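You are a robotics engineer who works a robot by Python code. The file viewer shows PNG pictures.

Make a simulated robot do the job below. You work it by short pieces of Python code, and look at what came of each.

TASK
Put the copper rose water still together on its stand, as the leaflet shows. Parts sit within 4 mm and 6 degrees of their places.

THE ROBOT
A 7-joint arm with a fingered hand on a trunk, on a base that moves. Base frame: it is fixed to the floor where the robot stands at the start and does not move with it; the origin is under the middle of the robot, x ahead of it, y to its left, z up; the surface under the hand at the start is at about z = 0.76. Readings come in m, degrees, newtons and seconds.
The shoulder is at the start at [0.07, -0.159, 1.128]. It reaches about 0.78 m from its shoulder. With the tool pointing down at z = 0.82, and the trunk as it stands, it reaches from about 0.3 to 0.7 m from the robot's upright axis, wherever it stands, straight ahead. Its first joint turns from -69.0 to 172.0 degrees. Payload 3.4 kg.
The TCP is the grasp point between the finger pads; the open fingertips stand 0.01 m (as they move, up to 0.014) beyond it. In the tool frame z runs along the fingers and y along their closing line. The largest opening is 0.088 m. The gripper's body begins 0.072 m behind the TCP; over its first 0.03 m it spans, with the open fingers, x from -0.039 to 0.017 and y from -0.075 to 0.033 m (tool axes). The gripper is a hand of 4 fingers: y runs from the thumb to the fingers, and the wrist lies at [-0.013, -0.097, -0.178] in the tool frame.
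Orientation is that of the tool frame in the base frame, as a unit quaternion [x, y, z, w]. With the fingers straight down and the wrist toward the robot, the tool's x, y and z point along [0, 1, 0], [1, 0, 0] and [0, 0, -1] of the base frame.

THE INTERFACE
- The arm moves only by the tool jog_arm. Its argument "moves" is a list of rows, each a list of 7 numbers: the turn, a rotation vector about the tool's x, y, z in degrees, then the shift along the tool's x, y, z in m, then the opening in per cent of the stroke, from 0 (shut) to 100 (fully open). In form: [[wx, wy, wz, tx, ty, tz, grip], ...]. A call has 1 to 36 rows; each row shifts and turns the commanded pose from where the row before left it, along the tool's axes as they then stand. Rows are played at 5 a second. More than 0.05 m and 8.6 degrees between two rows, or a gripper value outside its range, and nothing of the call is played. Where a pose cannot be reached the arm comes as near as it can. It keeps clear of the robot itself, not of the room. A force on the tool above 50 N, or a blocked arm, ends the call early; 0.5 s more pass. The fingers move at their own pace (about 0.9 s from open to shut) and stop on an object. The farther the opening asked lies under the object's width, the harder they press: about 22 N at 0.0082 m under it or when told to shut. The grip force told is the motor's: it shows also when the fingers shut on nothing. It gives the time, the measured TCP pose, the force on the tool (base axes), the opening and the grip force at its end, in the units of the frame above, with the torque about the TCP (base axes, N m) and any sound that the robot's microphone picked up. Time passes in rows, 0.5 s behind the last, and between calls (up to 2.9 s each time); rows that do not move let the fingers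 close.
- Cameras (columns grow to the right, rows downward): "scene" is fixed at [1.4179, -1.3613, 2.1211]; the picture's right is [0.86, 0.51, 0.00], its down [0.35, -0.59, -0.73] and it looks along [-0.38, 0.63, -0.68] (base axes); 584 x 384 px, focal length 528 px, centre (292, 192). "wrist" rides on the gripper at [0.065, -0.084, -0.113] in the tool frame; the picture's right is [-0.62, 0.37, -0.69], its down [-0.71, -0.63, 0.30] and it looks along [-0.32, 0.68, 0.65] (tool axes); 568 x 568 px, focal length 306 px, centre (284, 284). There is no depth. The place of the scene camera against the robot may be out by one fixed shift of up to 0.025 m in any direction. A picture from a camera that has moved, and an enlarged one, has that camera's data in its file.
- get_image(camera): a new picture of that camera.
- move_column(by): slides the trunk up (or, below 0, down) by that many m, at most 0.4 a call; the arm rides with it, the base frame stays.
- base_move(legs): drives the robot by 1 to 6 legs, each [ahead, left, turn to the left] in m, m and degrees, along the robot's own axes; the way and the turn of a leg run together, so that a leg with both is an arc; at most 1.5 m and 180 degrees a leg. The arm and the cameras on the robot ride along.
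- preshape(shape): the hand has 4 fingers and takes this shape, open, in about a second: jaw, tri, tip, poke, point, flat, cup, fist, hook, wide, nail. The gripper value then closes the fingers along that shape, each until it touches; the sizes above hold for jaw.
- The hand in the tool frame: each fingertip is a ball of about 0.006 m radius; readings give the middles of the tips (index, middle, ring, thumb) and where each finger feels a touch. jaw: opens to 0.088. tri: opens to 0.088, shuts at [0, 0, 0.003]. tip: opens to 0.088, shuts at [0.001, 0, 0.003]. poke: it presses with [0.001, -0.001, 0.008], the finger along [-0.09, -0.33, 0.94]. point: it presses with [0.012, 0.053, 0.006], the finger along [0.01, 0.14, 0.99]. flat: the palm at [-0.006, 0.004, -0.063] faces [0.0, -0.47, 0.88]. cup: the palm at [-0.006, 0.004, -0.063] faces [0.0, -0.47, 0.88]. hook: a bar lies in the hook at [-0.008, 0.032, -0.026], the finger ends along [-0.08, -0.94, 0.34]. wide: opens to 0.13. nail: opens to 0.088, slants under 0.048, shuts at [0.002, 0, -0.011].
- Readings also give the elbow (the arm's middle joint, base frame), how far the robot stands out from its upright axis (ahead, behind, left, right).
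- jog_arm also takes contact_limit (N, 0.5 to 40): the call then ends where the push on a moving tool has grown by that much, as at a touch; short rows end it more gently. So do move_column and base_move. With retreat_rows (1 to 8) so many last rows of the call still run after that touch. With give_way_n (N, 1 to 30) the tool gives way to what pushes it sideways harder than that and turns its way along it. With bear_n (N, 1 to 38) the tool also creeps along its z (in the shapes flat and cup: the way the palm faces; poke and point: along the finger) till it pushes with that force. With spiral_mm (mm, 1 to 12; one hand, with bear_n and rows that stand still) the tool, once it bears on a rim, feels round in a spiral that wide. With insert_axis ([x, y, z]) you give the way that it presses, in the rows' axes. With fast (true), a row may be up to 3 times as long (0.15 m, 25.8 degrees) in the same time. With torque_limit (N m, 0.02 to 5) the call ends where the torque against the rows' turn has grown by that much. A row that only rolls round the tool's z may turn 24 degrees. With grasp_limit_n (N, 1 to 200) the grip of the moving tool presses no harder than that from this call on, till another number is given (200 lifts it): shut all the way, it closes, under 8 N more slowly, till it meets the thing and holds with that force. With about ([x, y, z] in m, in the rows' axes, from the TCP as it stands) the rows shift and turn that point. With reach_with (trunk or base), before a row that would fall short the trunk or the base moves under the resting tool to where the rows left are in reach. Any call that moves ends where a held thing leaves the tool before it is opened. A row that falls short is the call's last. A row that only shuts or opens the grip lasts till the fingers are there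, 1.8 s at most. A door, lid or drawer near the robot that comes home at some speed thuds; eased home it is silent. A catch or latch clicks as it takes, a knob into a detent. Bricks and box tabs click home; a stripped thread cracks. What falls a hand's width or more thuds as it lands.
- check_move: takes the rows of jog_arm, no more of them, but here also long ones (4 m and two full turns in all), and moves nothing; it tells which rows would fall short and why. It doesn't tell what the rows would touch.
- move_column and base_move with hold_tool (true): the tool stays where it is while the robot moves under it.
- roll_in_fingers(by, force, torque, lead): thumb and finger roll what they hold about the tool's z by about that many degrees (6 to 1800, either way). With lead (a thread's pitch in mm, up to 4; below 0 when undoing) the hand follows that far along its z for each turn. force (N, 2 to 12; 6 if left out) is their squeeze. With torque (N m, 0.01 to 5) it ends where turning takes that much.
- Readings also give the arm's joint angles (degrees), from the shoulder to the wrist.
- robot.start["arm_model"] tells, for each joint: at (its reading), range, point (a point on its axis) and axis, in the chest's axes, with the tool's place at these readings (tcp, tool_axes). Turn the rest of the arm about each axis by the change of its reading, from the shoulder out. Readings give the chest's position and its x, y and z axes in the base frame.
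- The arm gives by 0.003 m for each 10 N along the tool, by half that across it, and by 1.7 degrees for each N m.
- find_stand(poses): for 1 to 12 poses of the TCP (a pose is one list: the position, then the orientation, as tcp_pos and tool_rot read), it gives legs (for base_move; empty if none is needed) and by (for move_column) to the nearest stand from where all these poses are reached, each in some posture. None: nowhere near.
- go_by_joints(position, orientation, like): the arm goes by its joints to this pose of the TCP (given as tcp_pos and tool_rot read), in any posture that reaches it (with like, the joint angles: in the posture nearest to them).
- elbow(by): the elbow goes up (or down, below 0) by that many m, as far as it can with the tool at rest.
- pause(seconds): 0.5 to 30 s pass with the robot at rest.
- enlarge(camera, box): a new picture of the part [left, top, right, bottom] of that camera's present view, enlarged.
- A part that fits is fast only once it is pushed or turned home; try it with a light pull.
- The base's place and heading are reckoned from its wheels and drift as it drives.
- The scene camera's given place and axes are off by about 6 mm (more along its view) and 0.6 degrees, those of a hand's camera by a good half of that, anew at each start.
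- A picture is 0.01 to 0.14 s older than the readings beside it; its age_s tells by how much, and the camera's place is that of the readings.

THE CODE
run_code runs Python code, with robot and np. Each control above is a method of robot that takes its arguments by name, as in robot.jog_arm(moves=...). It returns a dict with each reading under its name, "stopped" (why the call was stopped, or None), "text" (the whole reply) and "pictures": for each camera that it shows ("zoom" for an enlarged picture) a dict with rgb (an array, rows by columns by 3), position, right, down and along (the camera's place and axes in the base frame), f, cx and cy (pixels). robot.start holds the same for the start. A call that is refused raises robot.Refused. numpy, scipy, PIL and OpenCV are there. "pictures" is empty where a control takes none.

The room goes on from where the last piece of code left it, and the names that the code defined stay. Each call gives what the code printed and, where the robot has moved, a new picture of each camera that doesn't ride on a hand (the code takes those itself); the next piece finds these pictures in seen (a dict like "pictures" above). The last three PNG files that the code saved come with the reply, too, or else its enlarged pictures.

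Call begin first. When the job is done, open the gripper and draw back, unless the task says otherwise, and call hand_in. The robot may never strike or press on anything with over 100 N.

Request:
begin()

```text
The code runs in /workdir/runs/start0.
t: 0.0
tcp_pos: [0.5058, -0.2151, 1.0389]
tool_rot: [0.707, 0.707, 0.001, -0.001]
force: [1.0, 0.7, 0.5]
ft_torque: [-0.01, -0.02, 0.01]
opening: 0.0877
grasp_force: 0.1
shape: jaw
fingertips: [[0.0048, 0.0484, 0.0022], [-0.0097, 0.0498, 0.0032], [-0.0233, 0.0502, 0.0004], [0.0004, -0.0504, 0.0015]]
joint angles: [164.9, 7.5, -8.4, 114.8, 9.7, -12.9, -20.5]
elbow: [0.1718, -0.1989, 1.3875]
trunk travel left (down, up): [-0.75, 0.09]
robot x, y, heading: [0.005, -0.0019, 0.0]
stands out: [0.569, 0.225, 0.222, 0.274]
chest position: [0.0003, 0.0, 1.1275]
chest axes: [[1.0, 0.0, -0.0004], [0.0, 1.0, 0.001], [0.0004, -0.001, 1.0]]
at 0 s; pictures: scene
```

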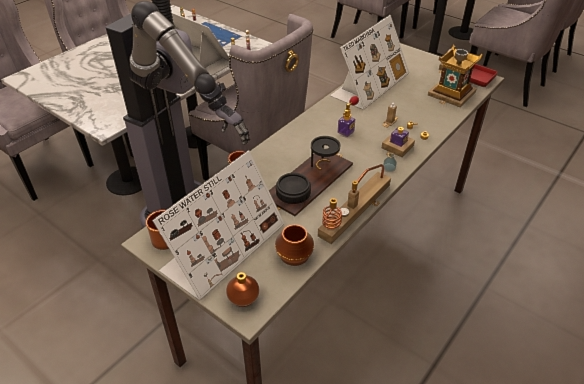

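```python
from PIL import Image
import json
def save(p,name):
    Image.fromarray(np.asarray(p['rgb']).astype(np.uint8)).save(name)
r=robot.enlarge(camera='scene',box=[150,145,295,305]); save(r['pictures']['zoom'],'a.png'); print(r['pictures']['zoom']['rgb'].shape)
r=robot.enlarge(camera='scene',box=[210,120,430,320]); save(r['pictures']['zoom'],'b.png')
r=robot.get_image(camera='wrist'); save(r['pictures']['wrist'],'c.png')
print(r['text'])
print({k:v for k,v in robot.start.items() if k!='pictures'})
```

```text
(384, 584, 3)
taken
{'stopped': None, 'text': 't: 0.0\ntcp_pos: [0.5058, -0.2151, 1.0389]\ntool_rot: [0.707, 0.707, 0.001, -0.001]\nforce: [1.0, 0.7, 0.5]\nft_torque: [-0.01, -0.02, 0.01]\nopening: 0.0877\ngrasp_force: 0.1\nshape: jaw\nfingertips: [[0.0048, 0.0484, 0.0022], [-0.0097, 0.0498, 0.0032], [-0.0233, 0.0502, 0.0004], [0.0004, -0.0504, 0.0015]]\njoint angles: [164.9, 7.5, -8.4, 114.8, 9.7, -12.9, -20.5]\nelbow: [0.1718, -0.1989, 1.3875]\ntrunk travel left (down, up): [-0.75, 0.09]\nrobot x, y, heading: [0.005, -0.0019, 0.0]\nstands out: [0.569, 0.225, 0.222, 0.274]\nchest position: [0.0003, 0.0, 1.1275]\nchest axes: [[1.0, 0.0, -0.0004], [0.0, 1.0, 0.001], [0.0004, -0.001, 1.0]]', 't': 0.0, 'tcp_pos': [0.5058, -0.2151, 1.0389], 'tool_rot': [0.707, 0.707, 0.001, -0.001], 'force': [1.0, 0.7, 0.5], 'ft_torque': [-0.01, -0.02, 0.01], 'opening': 0.0877, 'grasp_force': 0.1, 'shape': 'jaw', 'fingertips': [[0.0048, 0.0484, 0.0022], [-0.0097, 0.0498, 0.0032], [-0.0233, 0.0502, 0.0004], [0.0004, -0.0504, 0.0015]], 'joint angles': [164.9, 7.5, -8.4, 114.8, 9.7, -12.9, -20.5], 'elbow': [0.1718, -0.1989, 1.3875], 'trunk travel left (down, up)': [-0.75, 0.09], 'robot x, y, heading': [0.005, -0.0019, 0.0], 'stands out': [0.569, 0.225, 0.222, 0.274], 'chest position':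 [0.0003, 0.0, 1.1275], 'chest axes': [[1.0, 0.0, -0.0004], [0.0, 1.0, 0.001], [0.0004, -0.001, 1.0]], 'arm_model': {'at': [164.95, 7.48, -8.45, 114.84, 9.71, -12.92, -20.54], 'range': [[-66.0, 170.0], [-23.0, 147.0], [-147.0, 147.0], [2.0, 144.0], [-164.0, 164.0], [-115.0, 115.0], [-172.0, 172.0]], 'point': [[0.0696, -0.091, 0.0004], [0.0696, -0.1576, 0.0005], [0.0911, -0.1684, 0.0808], [0.1686, -0.1979, 0.2605], [0.2573, -0.2103, 0.2211], [0.4072, -0.2258, 0.0915], [0.4403, -0.2258, 0.0476]], 'axis': [[0.0, -1.0, 0.001], [0.9658, -0.0003, -0.2593], [0.2571, -0.1291, 0.9577], [0.1752, 0.9808, 0.0852], [0.7544, -0.0781, -0.6518], [-0.2795, -0.9367, -0.2112], [0.6025, 0.0002, -0.7981]], 'slides': [False, False, False, False, False, False, False], 'tcp': [0.5042, -0.2132, -0.0862], 'tool_axes': [[-0.0006, 1.0, -0.0003], [1.0, 0.0006, 0.0009], [0.0009, -0.0003, -1.0]]}}
at 0 s; pictures: a.png, b.png, c.png
```

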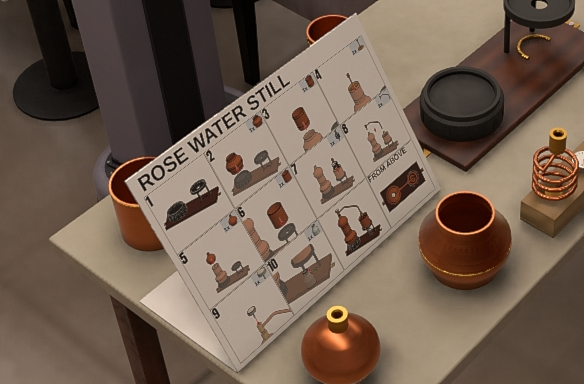

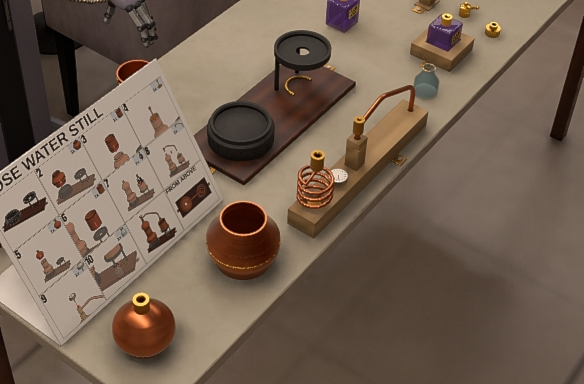

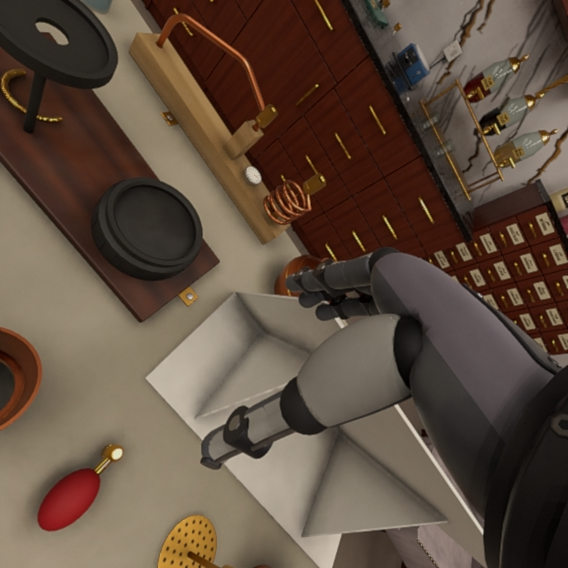

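```python
def zoom(box,name,cam='scene',scale=2):
    r=robot.enlarge(camera=cam,box=box); p=r['pictures']['zoom']
    im=Image.fromarray(np.asarray(p['rgb']).astype(np.uint8))
    im=im.resize((int(im.width*scale),int(im.height*scale)),Image.LANCZOS); im.save(name)
    return p
z1=zoom([150,185,247,249],'a.png')
z2=zoom([195,150,292,214],'b.png')
z3=zoom([160,235,257,299],'c.png')
print({k:v for k,v in z1.items() if k!='rgb'})
```

```text
{'position': array([ 1.4179, -1.3613,  2.1211]), 'right': array([0.8574, 0.5146, 0.    ]), 'down': array([ 0.3522, -0.5868, -0.7291]), 'along': array([-0.3752,  0.6252, -0.6844]), 'f': 3165.1, 'cx': 853.0, 'cy': 42.0, 'age_s': 0.052}
at 0 s; pictures: a.png, b.png, c.png
```

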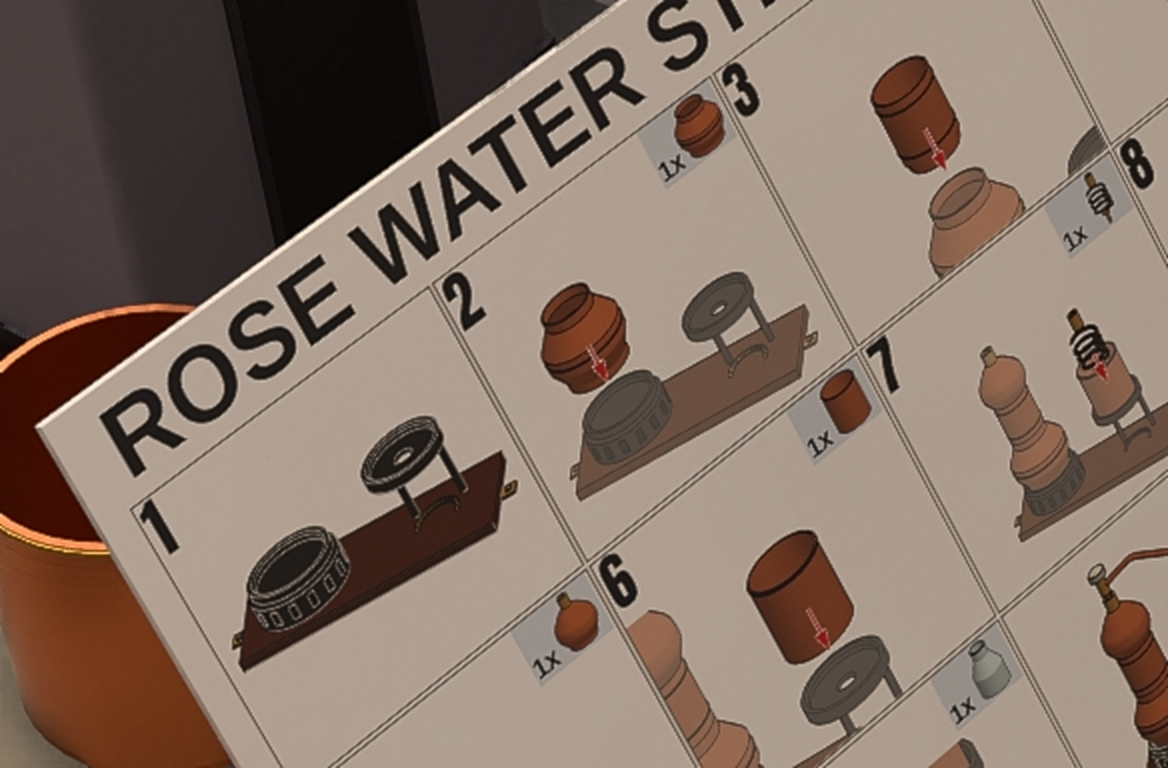

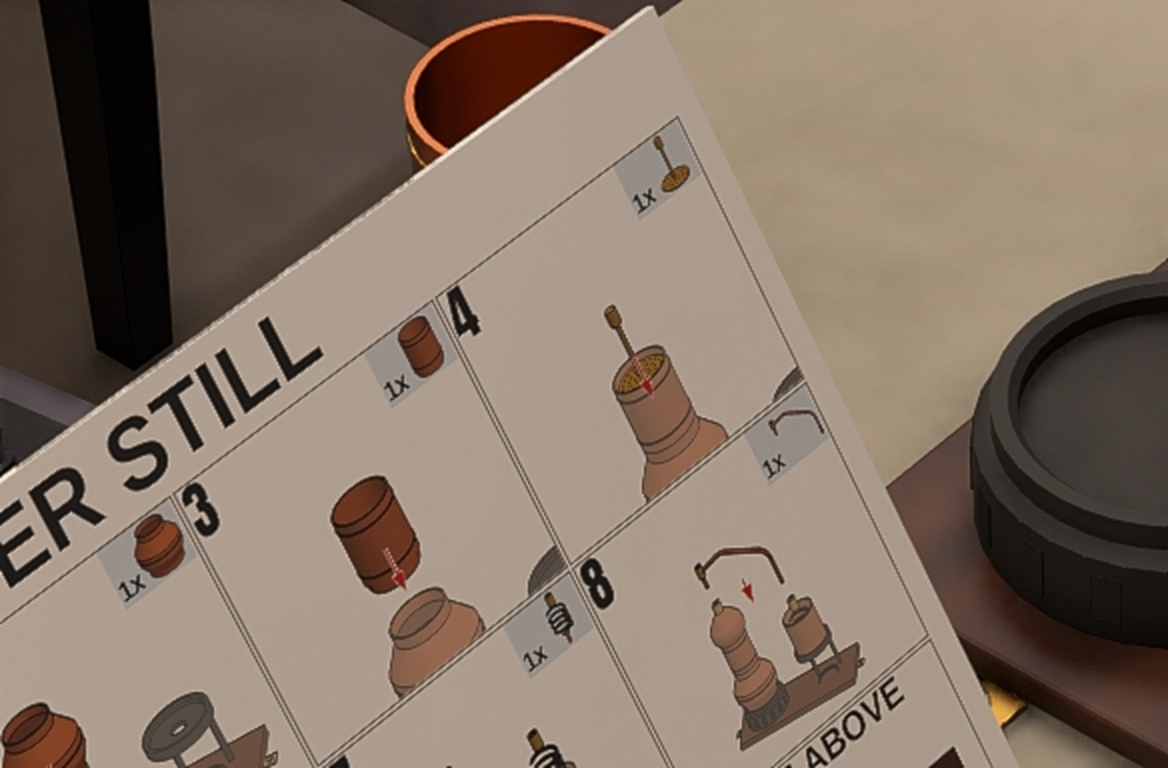

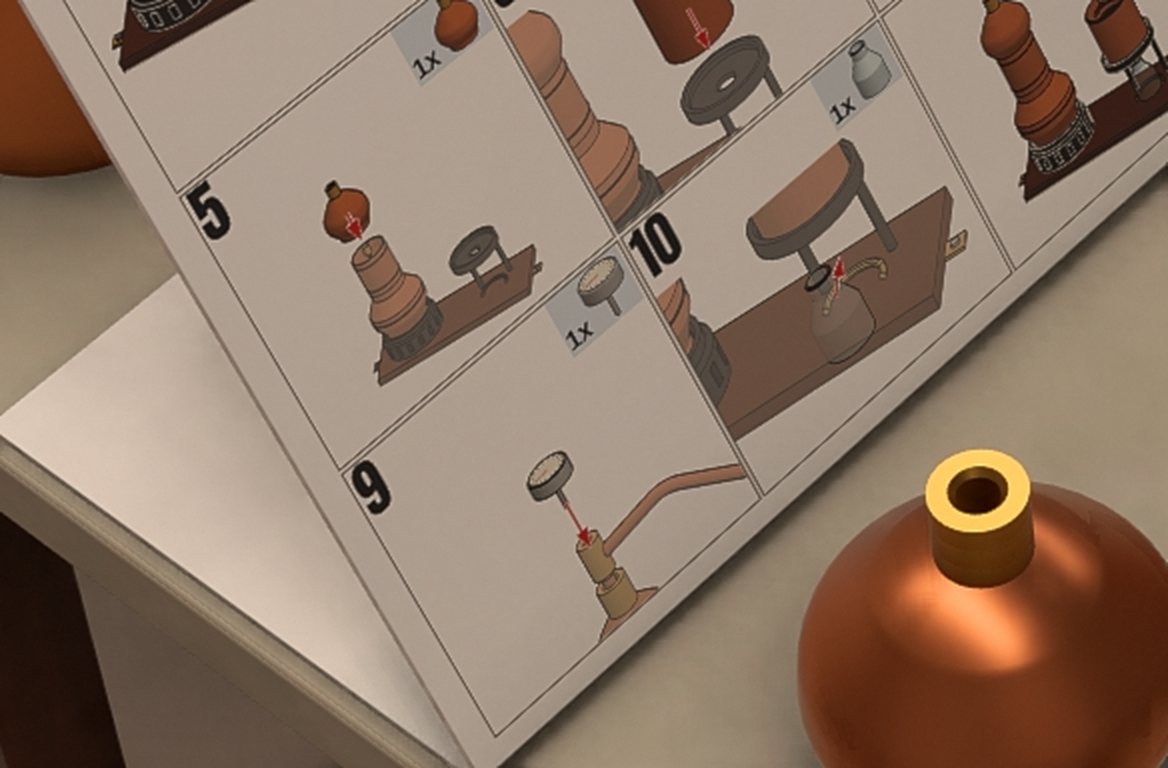

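```python
z1=zoom([205,195,302,259],'a.png')
z2=zoom([305,150,402,245],'b.png')
z3=zoom([265,130,362,215],'c.png')
```

```text
at 0 s; pictures: a.png, b.png, c.png
```

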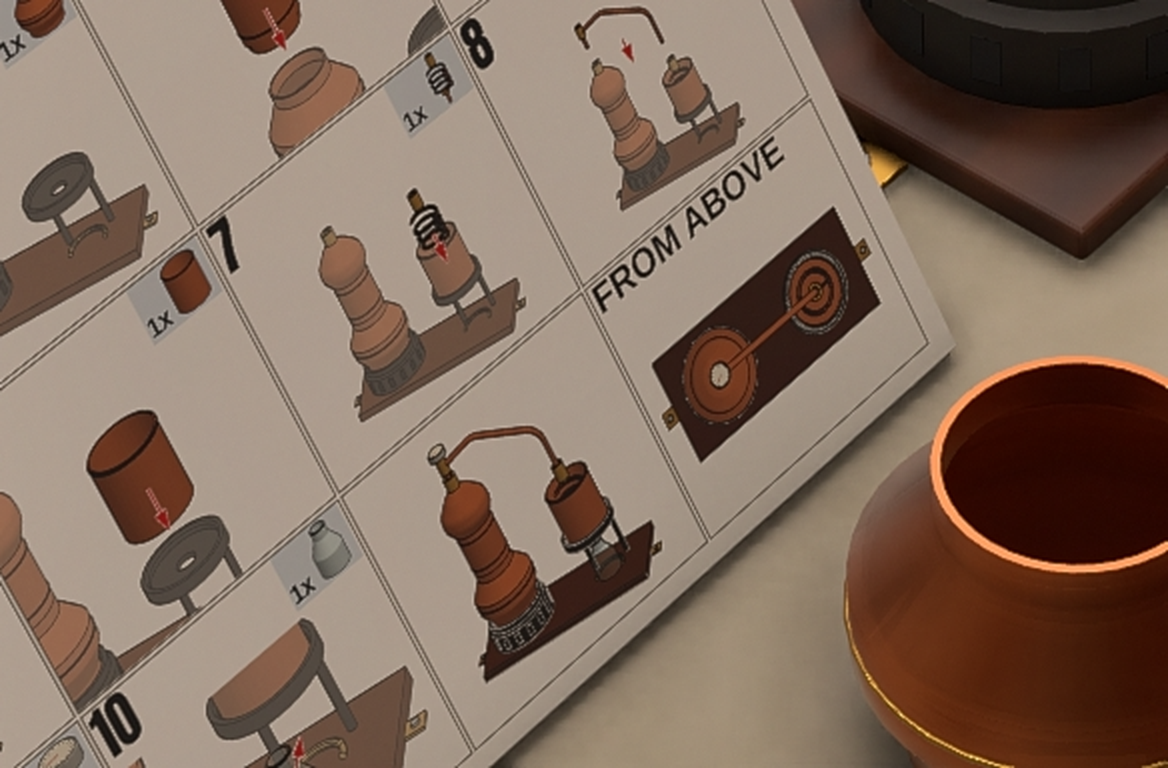

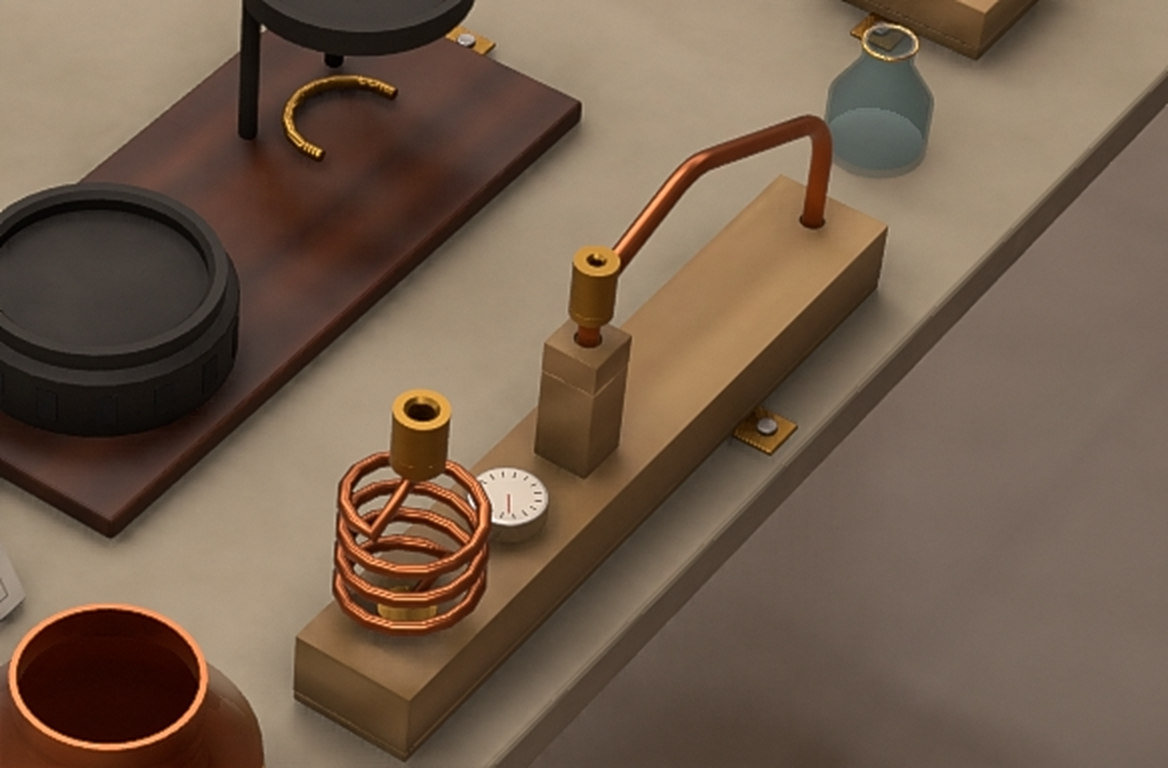

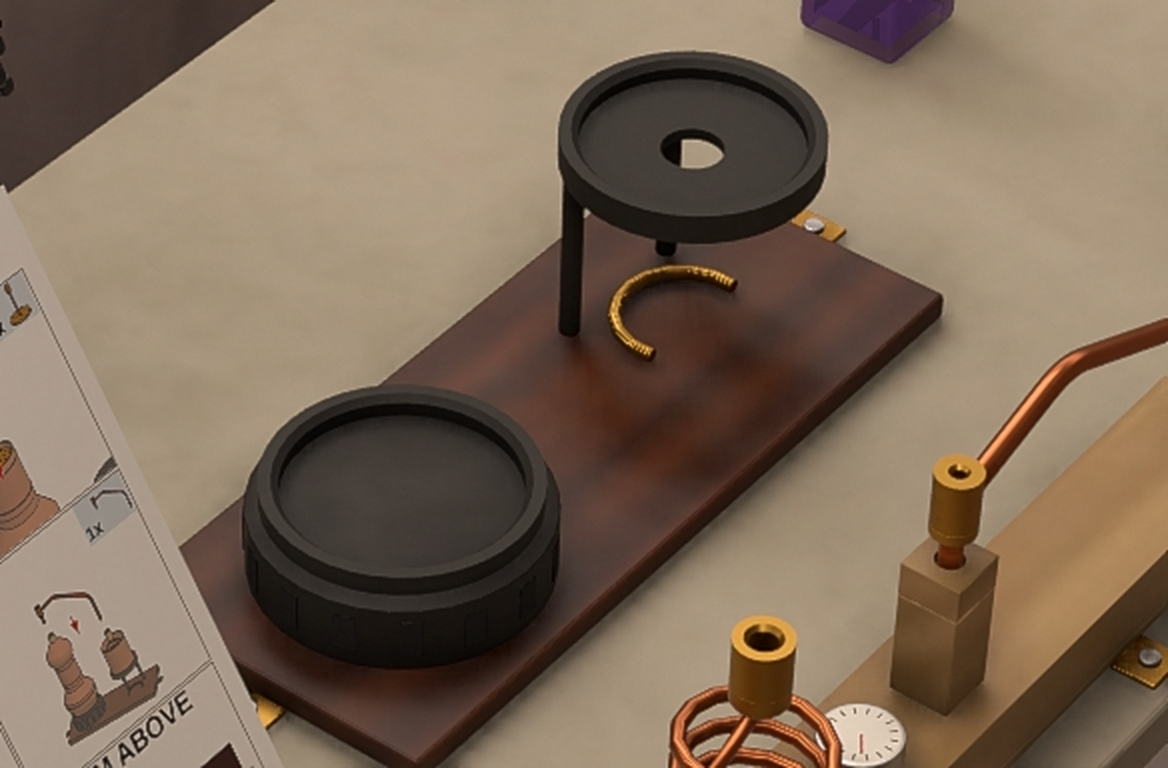

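```python
from scipy.spatial.transform import Rotation as Rot
import cv2
np.set_printoptions(precision=4,suppress=True,linewidth=150)
def ray(p,u,v):
    d=np.array(p['along'])+np.array(p['right'])*(u-p['cx'])/p['f']+np.array(p['down'])*(v-p['cy'])/p['f']
    return np.array(p['position'],float),d/np.linalg.norm(d)
def hit(p,u,v,z):
    o,d=ray(p,u,v); return o+d*(z-o[2])/d[2]
def proj(p,X):
    X=np.asarray(X,float)-np.array(p['position'])
    w=X@np.array(p['along'])
    return np.stack([p['cx']+p['f']*(X@np.array(p['right']))/w,p['cy']+p['f']*(X@np.array(p['down']))/w],-1)
def tri(obs):
    A=np.zeros((3,3));b=np.zeros(3)
    for p,u,v in obs:
        o,d=ray(p,u,v);M=np.eye(3)-np.outer(d,d);A+=M;b+=M@o
    X=np.linalg.solve(A,b)
    return X,[np.round(proj(p,X)-[u,v],1) for p,u,v in obs]
S0=robot.get_image(camera='scene')['pictures']['scene']
for n,(u,v,z) in dict(tab1=(122,243,.76),tab2=(250,341,.76),tab3=(503,77,.76),pot=(294,252,.76),pottop=(294,234,.86),dome=(243,297,.76),dometop=(242,275,.85),burner=(293,184,.81),ring=(325,145,.87),coil=(332,200,.89),thermo=(345,211,.80),pipe1=(354,182,.88),pipe2=(382,177,.79),flask=(390,167,.76),tub=(160,238,.76),col=(240,158,.85),leafTL=(153,221,.95),leafTR=(249,150,.95),leafBL=(200,299,.76),leafBR=(284,224,.76),leafback=(160,270,.76)).items():
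    print(n,hit(S0,u,v,z))
im=Image.fromarray(S0['rgb']).resize((584*3,384*3),Image.LANCZOS); im.save('a.png')
z=zoom([320,20,520,170],'b.png')
```

```text
tab1 [ 0.3046 -0.6354  0.76  ]
tab2 [ 0.892  -0.7216  0.76  ]
tab3 [1.1355 1.1228 0.76  ]
pot [ 0.8292 -0.3672  0.76  ]
pottop [ 0.8338 -0.3754  0.86  ]
dome [ 0.7866 -0.6056  0.76  ]
dometop [ 0.78   -0.5913  0.85  ]
burner [ 0.6801 -0.1247  0.81  ]
ring [0.705  0.0721 0.87  ]
coil [ 0.8783 -0.2012  0.89  ]
thermo [ 0.9041 -0.1422  0.8   ]
pipe1 [ 0.8976 -0.0717  0.88  ]
pipe2 [0.9387 0.1022 0.79  ]
flask [0.9307 0.2067 0.76  ]
tub [ 0.4006 -0.5511  0.76  ]
col [ 0.4559 -0.1403  0.85  ]
leafTL [ 0.4775 -0.622   0.95  ]
leafTR [ 0.5333 -0.1834  0.95  ]
leafBL [ 0.6766 -0.6803  0.76  ]
leafBR [ 0.7326 -0.2745  0.76  ]
leafback [ 0.4941 -0.6575  0.76  ]
at 0 s; pictures: a.png, b.png
```

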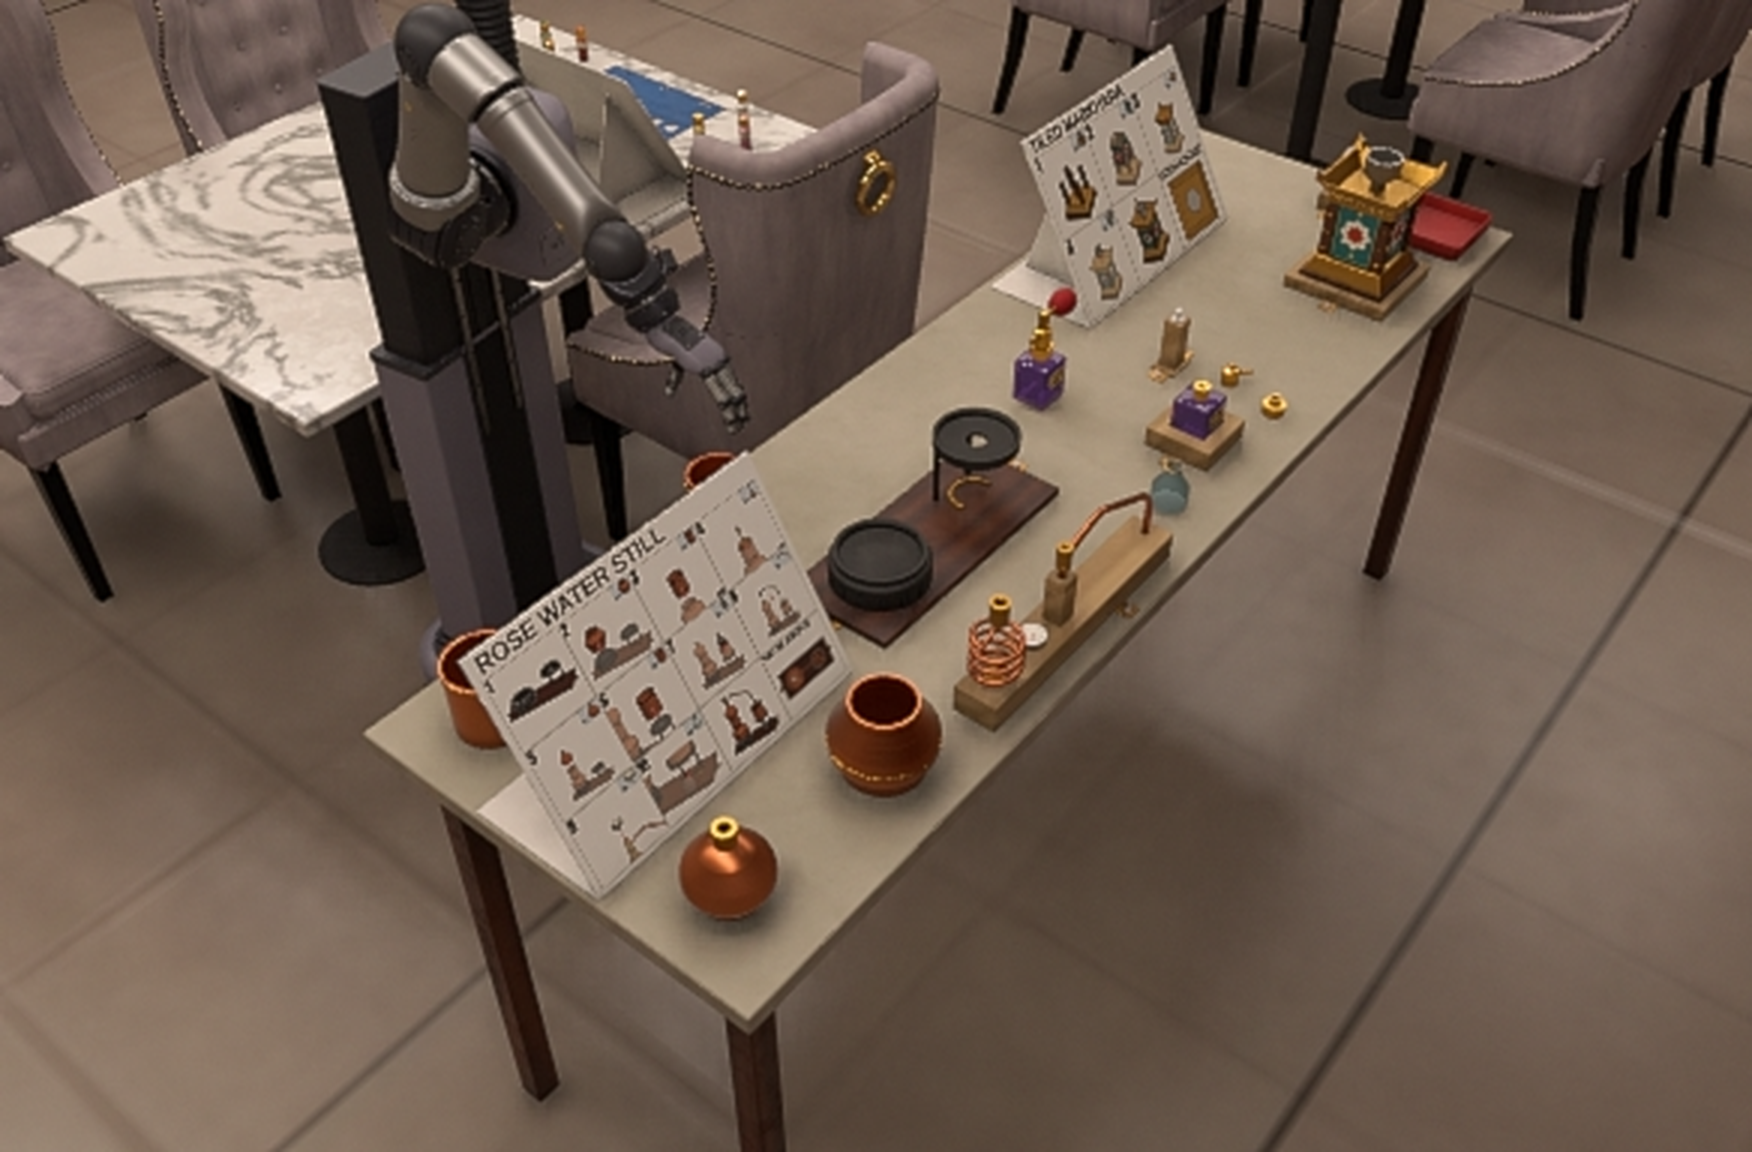

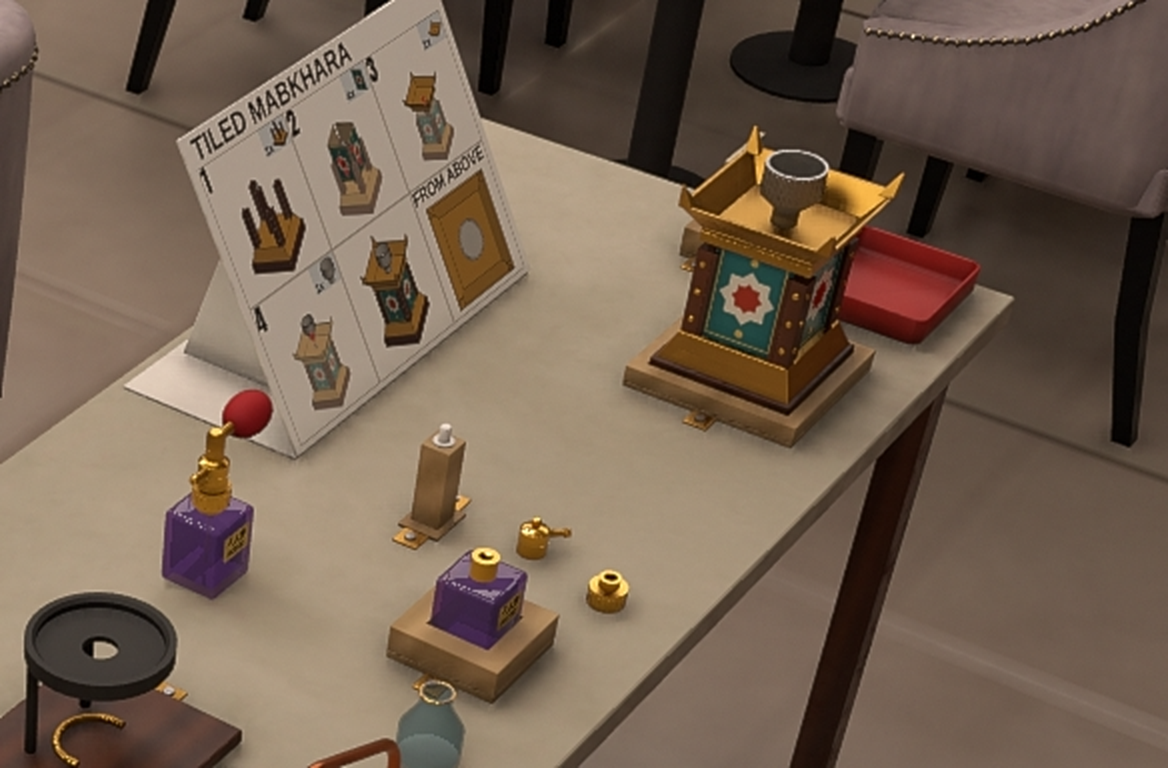

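```python
import time
ST=dict(robot.start); GRIP=100.0
def upd(r):
    global ST
    if 'tcp_pos' in r: ST=r
    return r
def pose(): return np.array(ST['tcp_pos'],float),Rot.from_quat(ST['tool_rot'])
def brief(r=None):
    r=r or ST
    print('t',r.get('t'),'pos',r.get('tcp_pos'),'rot',r.get('tool_rot'),'F',r.get('force'),'T',r.get('ft_torque'),'open',r.get('opening'),'gf',r.get('grasp_force'),'stop',r.get('stopped'))
R0=Rot.from_matrix(np.array([[0,1,0],[1,0,0],[0,0,-1]]).T)
def ori(yaw=0,pitch=0,roll=0):
    # yaw about base z; pitch>0 tilts fingers forward (away from the wrist side); roll about forward axis
    return Rot.from_euler('z',yaw,degrees=True)*Rot.from_euler('y',-pitch,degrees=True)*Rot.from_euler('x',roll,degrees=True)*R0
def mkrows(P0,Ra,P1,Rb,grip,step=0.03,astep=7.0,ease=False):
    P0=np.array(P0,float);P1=np.array(P1,float)
    rv=(Ra.inv()*Rb).as_rotvec(); ang=np.degrees(np.linalg.norm(rv))
    n=int(max(1,np.ceil(np.linalg.norm(P1-P0)/step),np.ceil(ang/astep)))
    fr=np.linspace(0,1,n+1)
    if ease and n>=3:
        w=np.ones(n+2); w[0]=w[-1]=0.4; fr=np.r_[0,np.cumsum(w)/w.sum()]
    rows=[]
    for a,b in zip(fr[:-1],fr[1:]):
        Rc=Ra*Rot.from_rotvec(rv*a)
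        rows.append([*map(float,np.degrees(rv*(b-a))),*map(float,Rc.inv().apply((P1-P0)*(b-a))),float(grip)])
    return rows
def chk(P,R=None):
    P0,Ra=pose(); R=Ra if R is None else R
    rows=mkrows(P0,Ra,P,R,GRIP,0.05,8.5)
    if len(rows)>36: rows=mkrows(P0,Ra,P,R,GRIP,0.1,17)
    r=robot.check_move(moves=rows); return r['text']
def go(P=None,R=None,grip=None,step=0.03,astep=7.0,ease=True,quiet=False,**kw):
    global GRIP
    if grip is not None: GRIP=grip
    P0,Ra=pose(); P=P0 if P is None else np.array(P,float); R=Ra if R is None else R
    rows=mkrows(P0,Ra,P,R,GRIP,step,astep,ease)
    for i in range(0,len(rows),36):
        r=upd(robot.jog_arm(moves=rows[i:i+36],**kw))
        if r['stopped']: break
    P1,R1=pose()
    if not quiet or r['stopped']:
        brief(); print('   err mm',np.round((P1-P)*1000,1),'deg',round(np.degrees((R1.inv()*R).magnitude()),2),'q',ST['joint angles'])
    return r
def rel(d,**kw):
    return go(pose()[0]+np.array(d,float),**kw)
W={}
def wshot(key,name=None,scale=2):
    p=robot.get_image(camera='wrist')['pictures']['wrist']; p=dict(p); p['tcp']=pose(); W[key]=p
    if name: show(p,name,scale)
    return p
def show(p,name,scale=2):
    im=Image.fromarray(np.asarray(p['rgb']).astype(np.uint8))
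    im.resize((int(im.width*scale),int(im.height*scale)),Image.LANCZOS).save(name)
p=wshot('s0')
P,R=pose()
CAMP=R.inv().apply(p['position']-P); CAMA=R.inv().apply(p['along']); CAMR=R.inv().apply(p['right']); CAMD=R.inv().apply(p['down'])
print(CAMP,CAMA,CAMR,CAMD)
print(chk([0.42,-0.25,1.12],ori(0,-25,0)))
print(chk([0.40,-0.3,1.12],ori(-10,-35,10)))
```

```text
[ 0.066  -0.0849 -0.1119] [-0.3256  0.6836  0.6532] [-0.6187  0.3684 -0.694 ] [-0.715 -0.63   0.303]
every row is in reach
fingertips at the last pose, as now bent (base frame): [[0.462, -0.244, 1.099], [0.463, -0.258, 1.098], [0.464, -0.272, 1.101], [0.373, -0.249, 1.142]]
every row is in reach
fingertips at the last pose, as now bent (base frame): [[0.439, -0.301, 1.093], [0.435, -0.314, 1.089], [0.433, -0.328, 1.09], [0.358, -0.292, 1.15]]
at 0 s; pictures: scene
```

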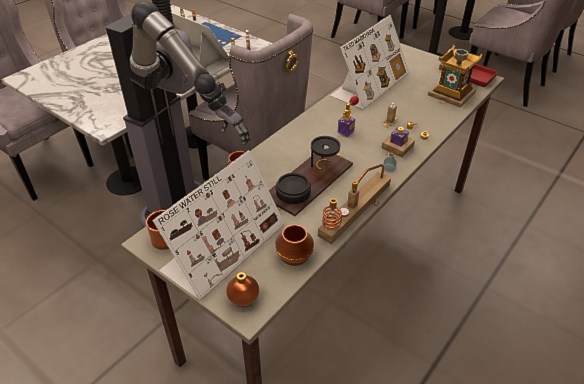

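```python
go([0.42,-0.28,1.12],ori(0,-30,0))
wshot('s1','a.png')
```

```text
t 2.6 pos [0.4186, -0.2788, 1.1225] rot [0.683, 0.683, -0.186, -0.181] F [0.1, 0.1, -0.3] T [0.02, 0.0, 0.0] open 0.0877 gf 0.2 stop None
   err mm [-1.4  1.2  2.5] deg 0.41 q [167.9, 4.7, -19.5, 95.9, 2.0, -64.5, -20.9]
at 3 s; pictures: scene, a.png
```

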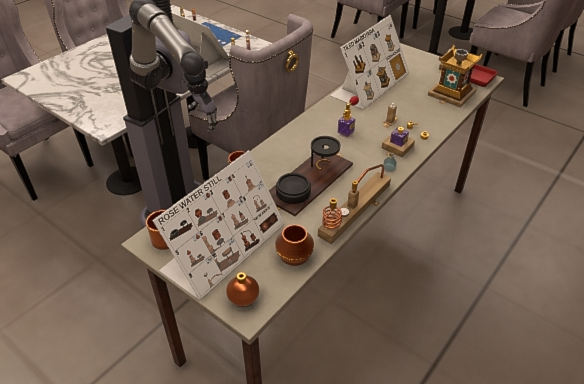

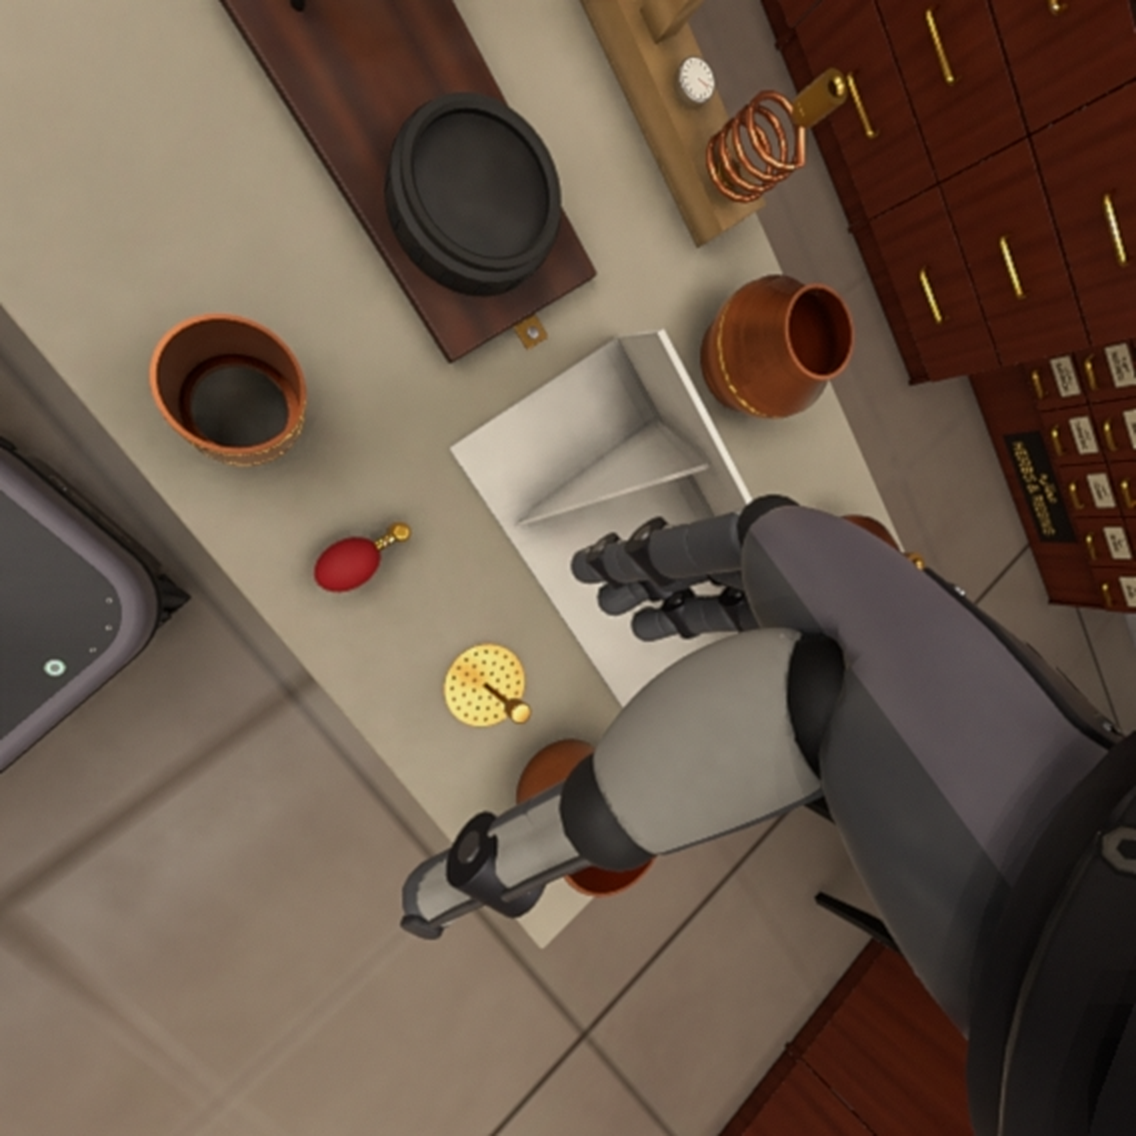

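```python
p=W['s1']
for n,(u,v,z) in dict(cab1=(915,380,0),cab2=(780,45,0),cab3=(1050,600,0),cab4=(880,940,0),cab5=(720,1136,0),tabcorner=(542,948,.76),tabedge=(0,305,.76),col=(243,405,.76),bulb=(347,563,.775),sieve=(484,685,.765),basecorner=(150,600,.25)).items():
    print(n,hit(p,u/2,v/2,z))
go([0.42,-0.42,1.12],ori(0,-30,0)); wshot('s2','a.png')
go([0.52,-0.10,1.12],ori(10,-25,0)); wshot('s3','b.png')
go([0.58,0.05,1.10],ori(20,-15,0)); wshot('s4','c.png')
```

```text
cab1 [ 1.9777 -1.052   0.    ]
cab2 [ 2.1047 -0.1015  0.    ]
cab3 [ 2.058  -2.0792  0.    ]
cab4 [ 0.7502 -2.2687  0.    ]
cab5 [ 0.0415 -2.1316  0.    ]
tabcorner [ 0.2923 -0.6315  0.76  ]
tabedge [ 0.3814 -0.002   0.76  ]
col [ 0.4444 -0.1284  0.76  ]
bulb [ 0.4159 -0.2574  0.775 ]
sieve [ 0.4233 -0.4094  0.765 ]
basecorner [ 0.2094 -0.1639  0.25  ]
t 4.6 pos [0.4208, -0.42, 1.1193] rot [0.683, 0.683, -0.181, -0.184] F [-0.6, -0.4, -1.3] T [0.0, 0.0, 0.01] open 0.0877 gf 0.0 stop None
   err mm [ 0.8  0.  -0.7] deg 0.26 q [160.3, 21.4, -28.2, 75.2, -4.4, -71.5, -33.2]
t 8.5 pos [0.52, -0.1004, 1.1191] rot [0.627, 0.748, -0.166, -0.141] F [-0.6, -0.3, -0.4] T [-0.02, 0.03, 0.0] open 0.0877 gf 0.1 stop None
   err mm [ 0.  -0.4 -0.9] deg 0.23 q [153.7, -7.4, -0.7, 77.4, 9.4, -64.7, -9.6]
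t 10.5 pos [0.5789, 0.0507, 1.1006] rot [0.57, 0.811, -0.109, -0.073] F [-0.3, 0.9, -0.5] T [-0.03, -0.02, 0.0] open 0.0877 gf 0.0 stop None
   err mm [-1.1  0.7  0.6] deg 0.38 q [140.1, -15.8, 13.2, 56.6, 3.0, -59.1, -0.1]
at 10 s; pictures: scene, a.png, b.png, c.png
```

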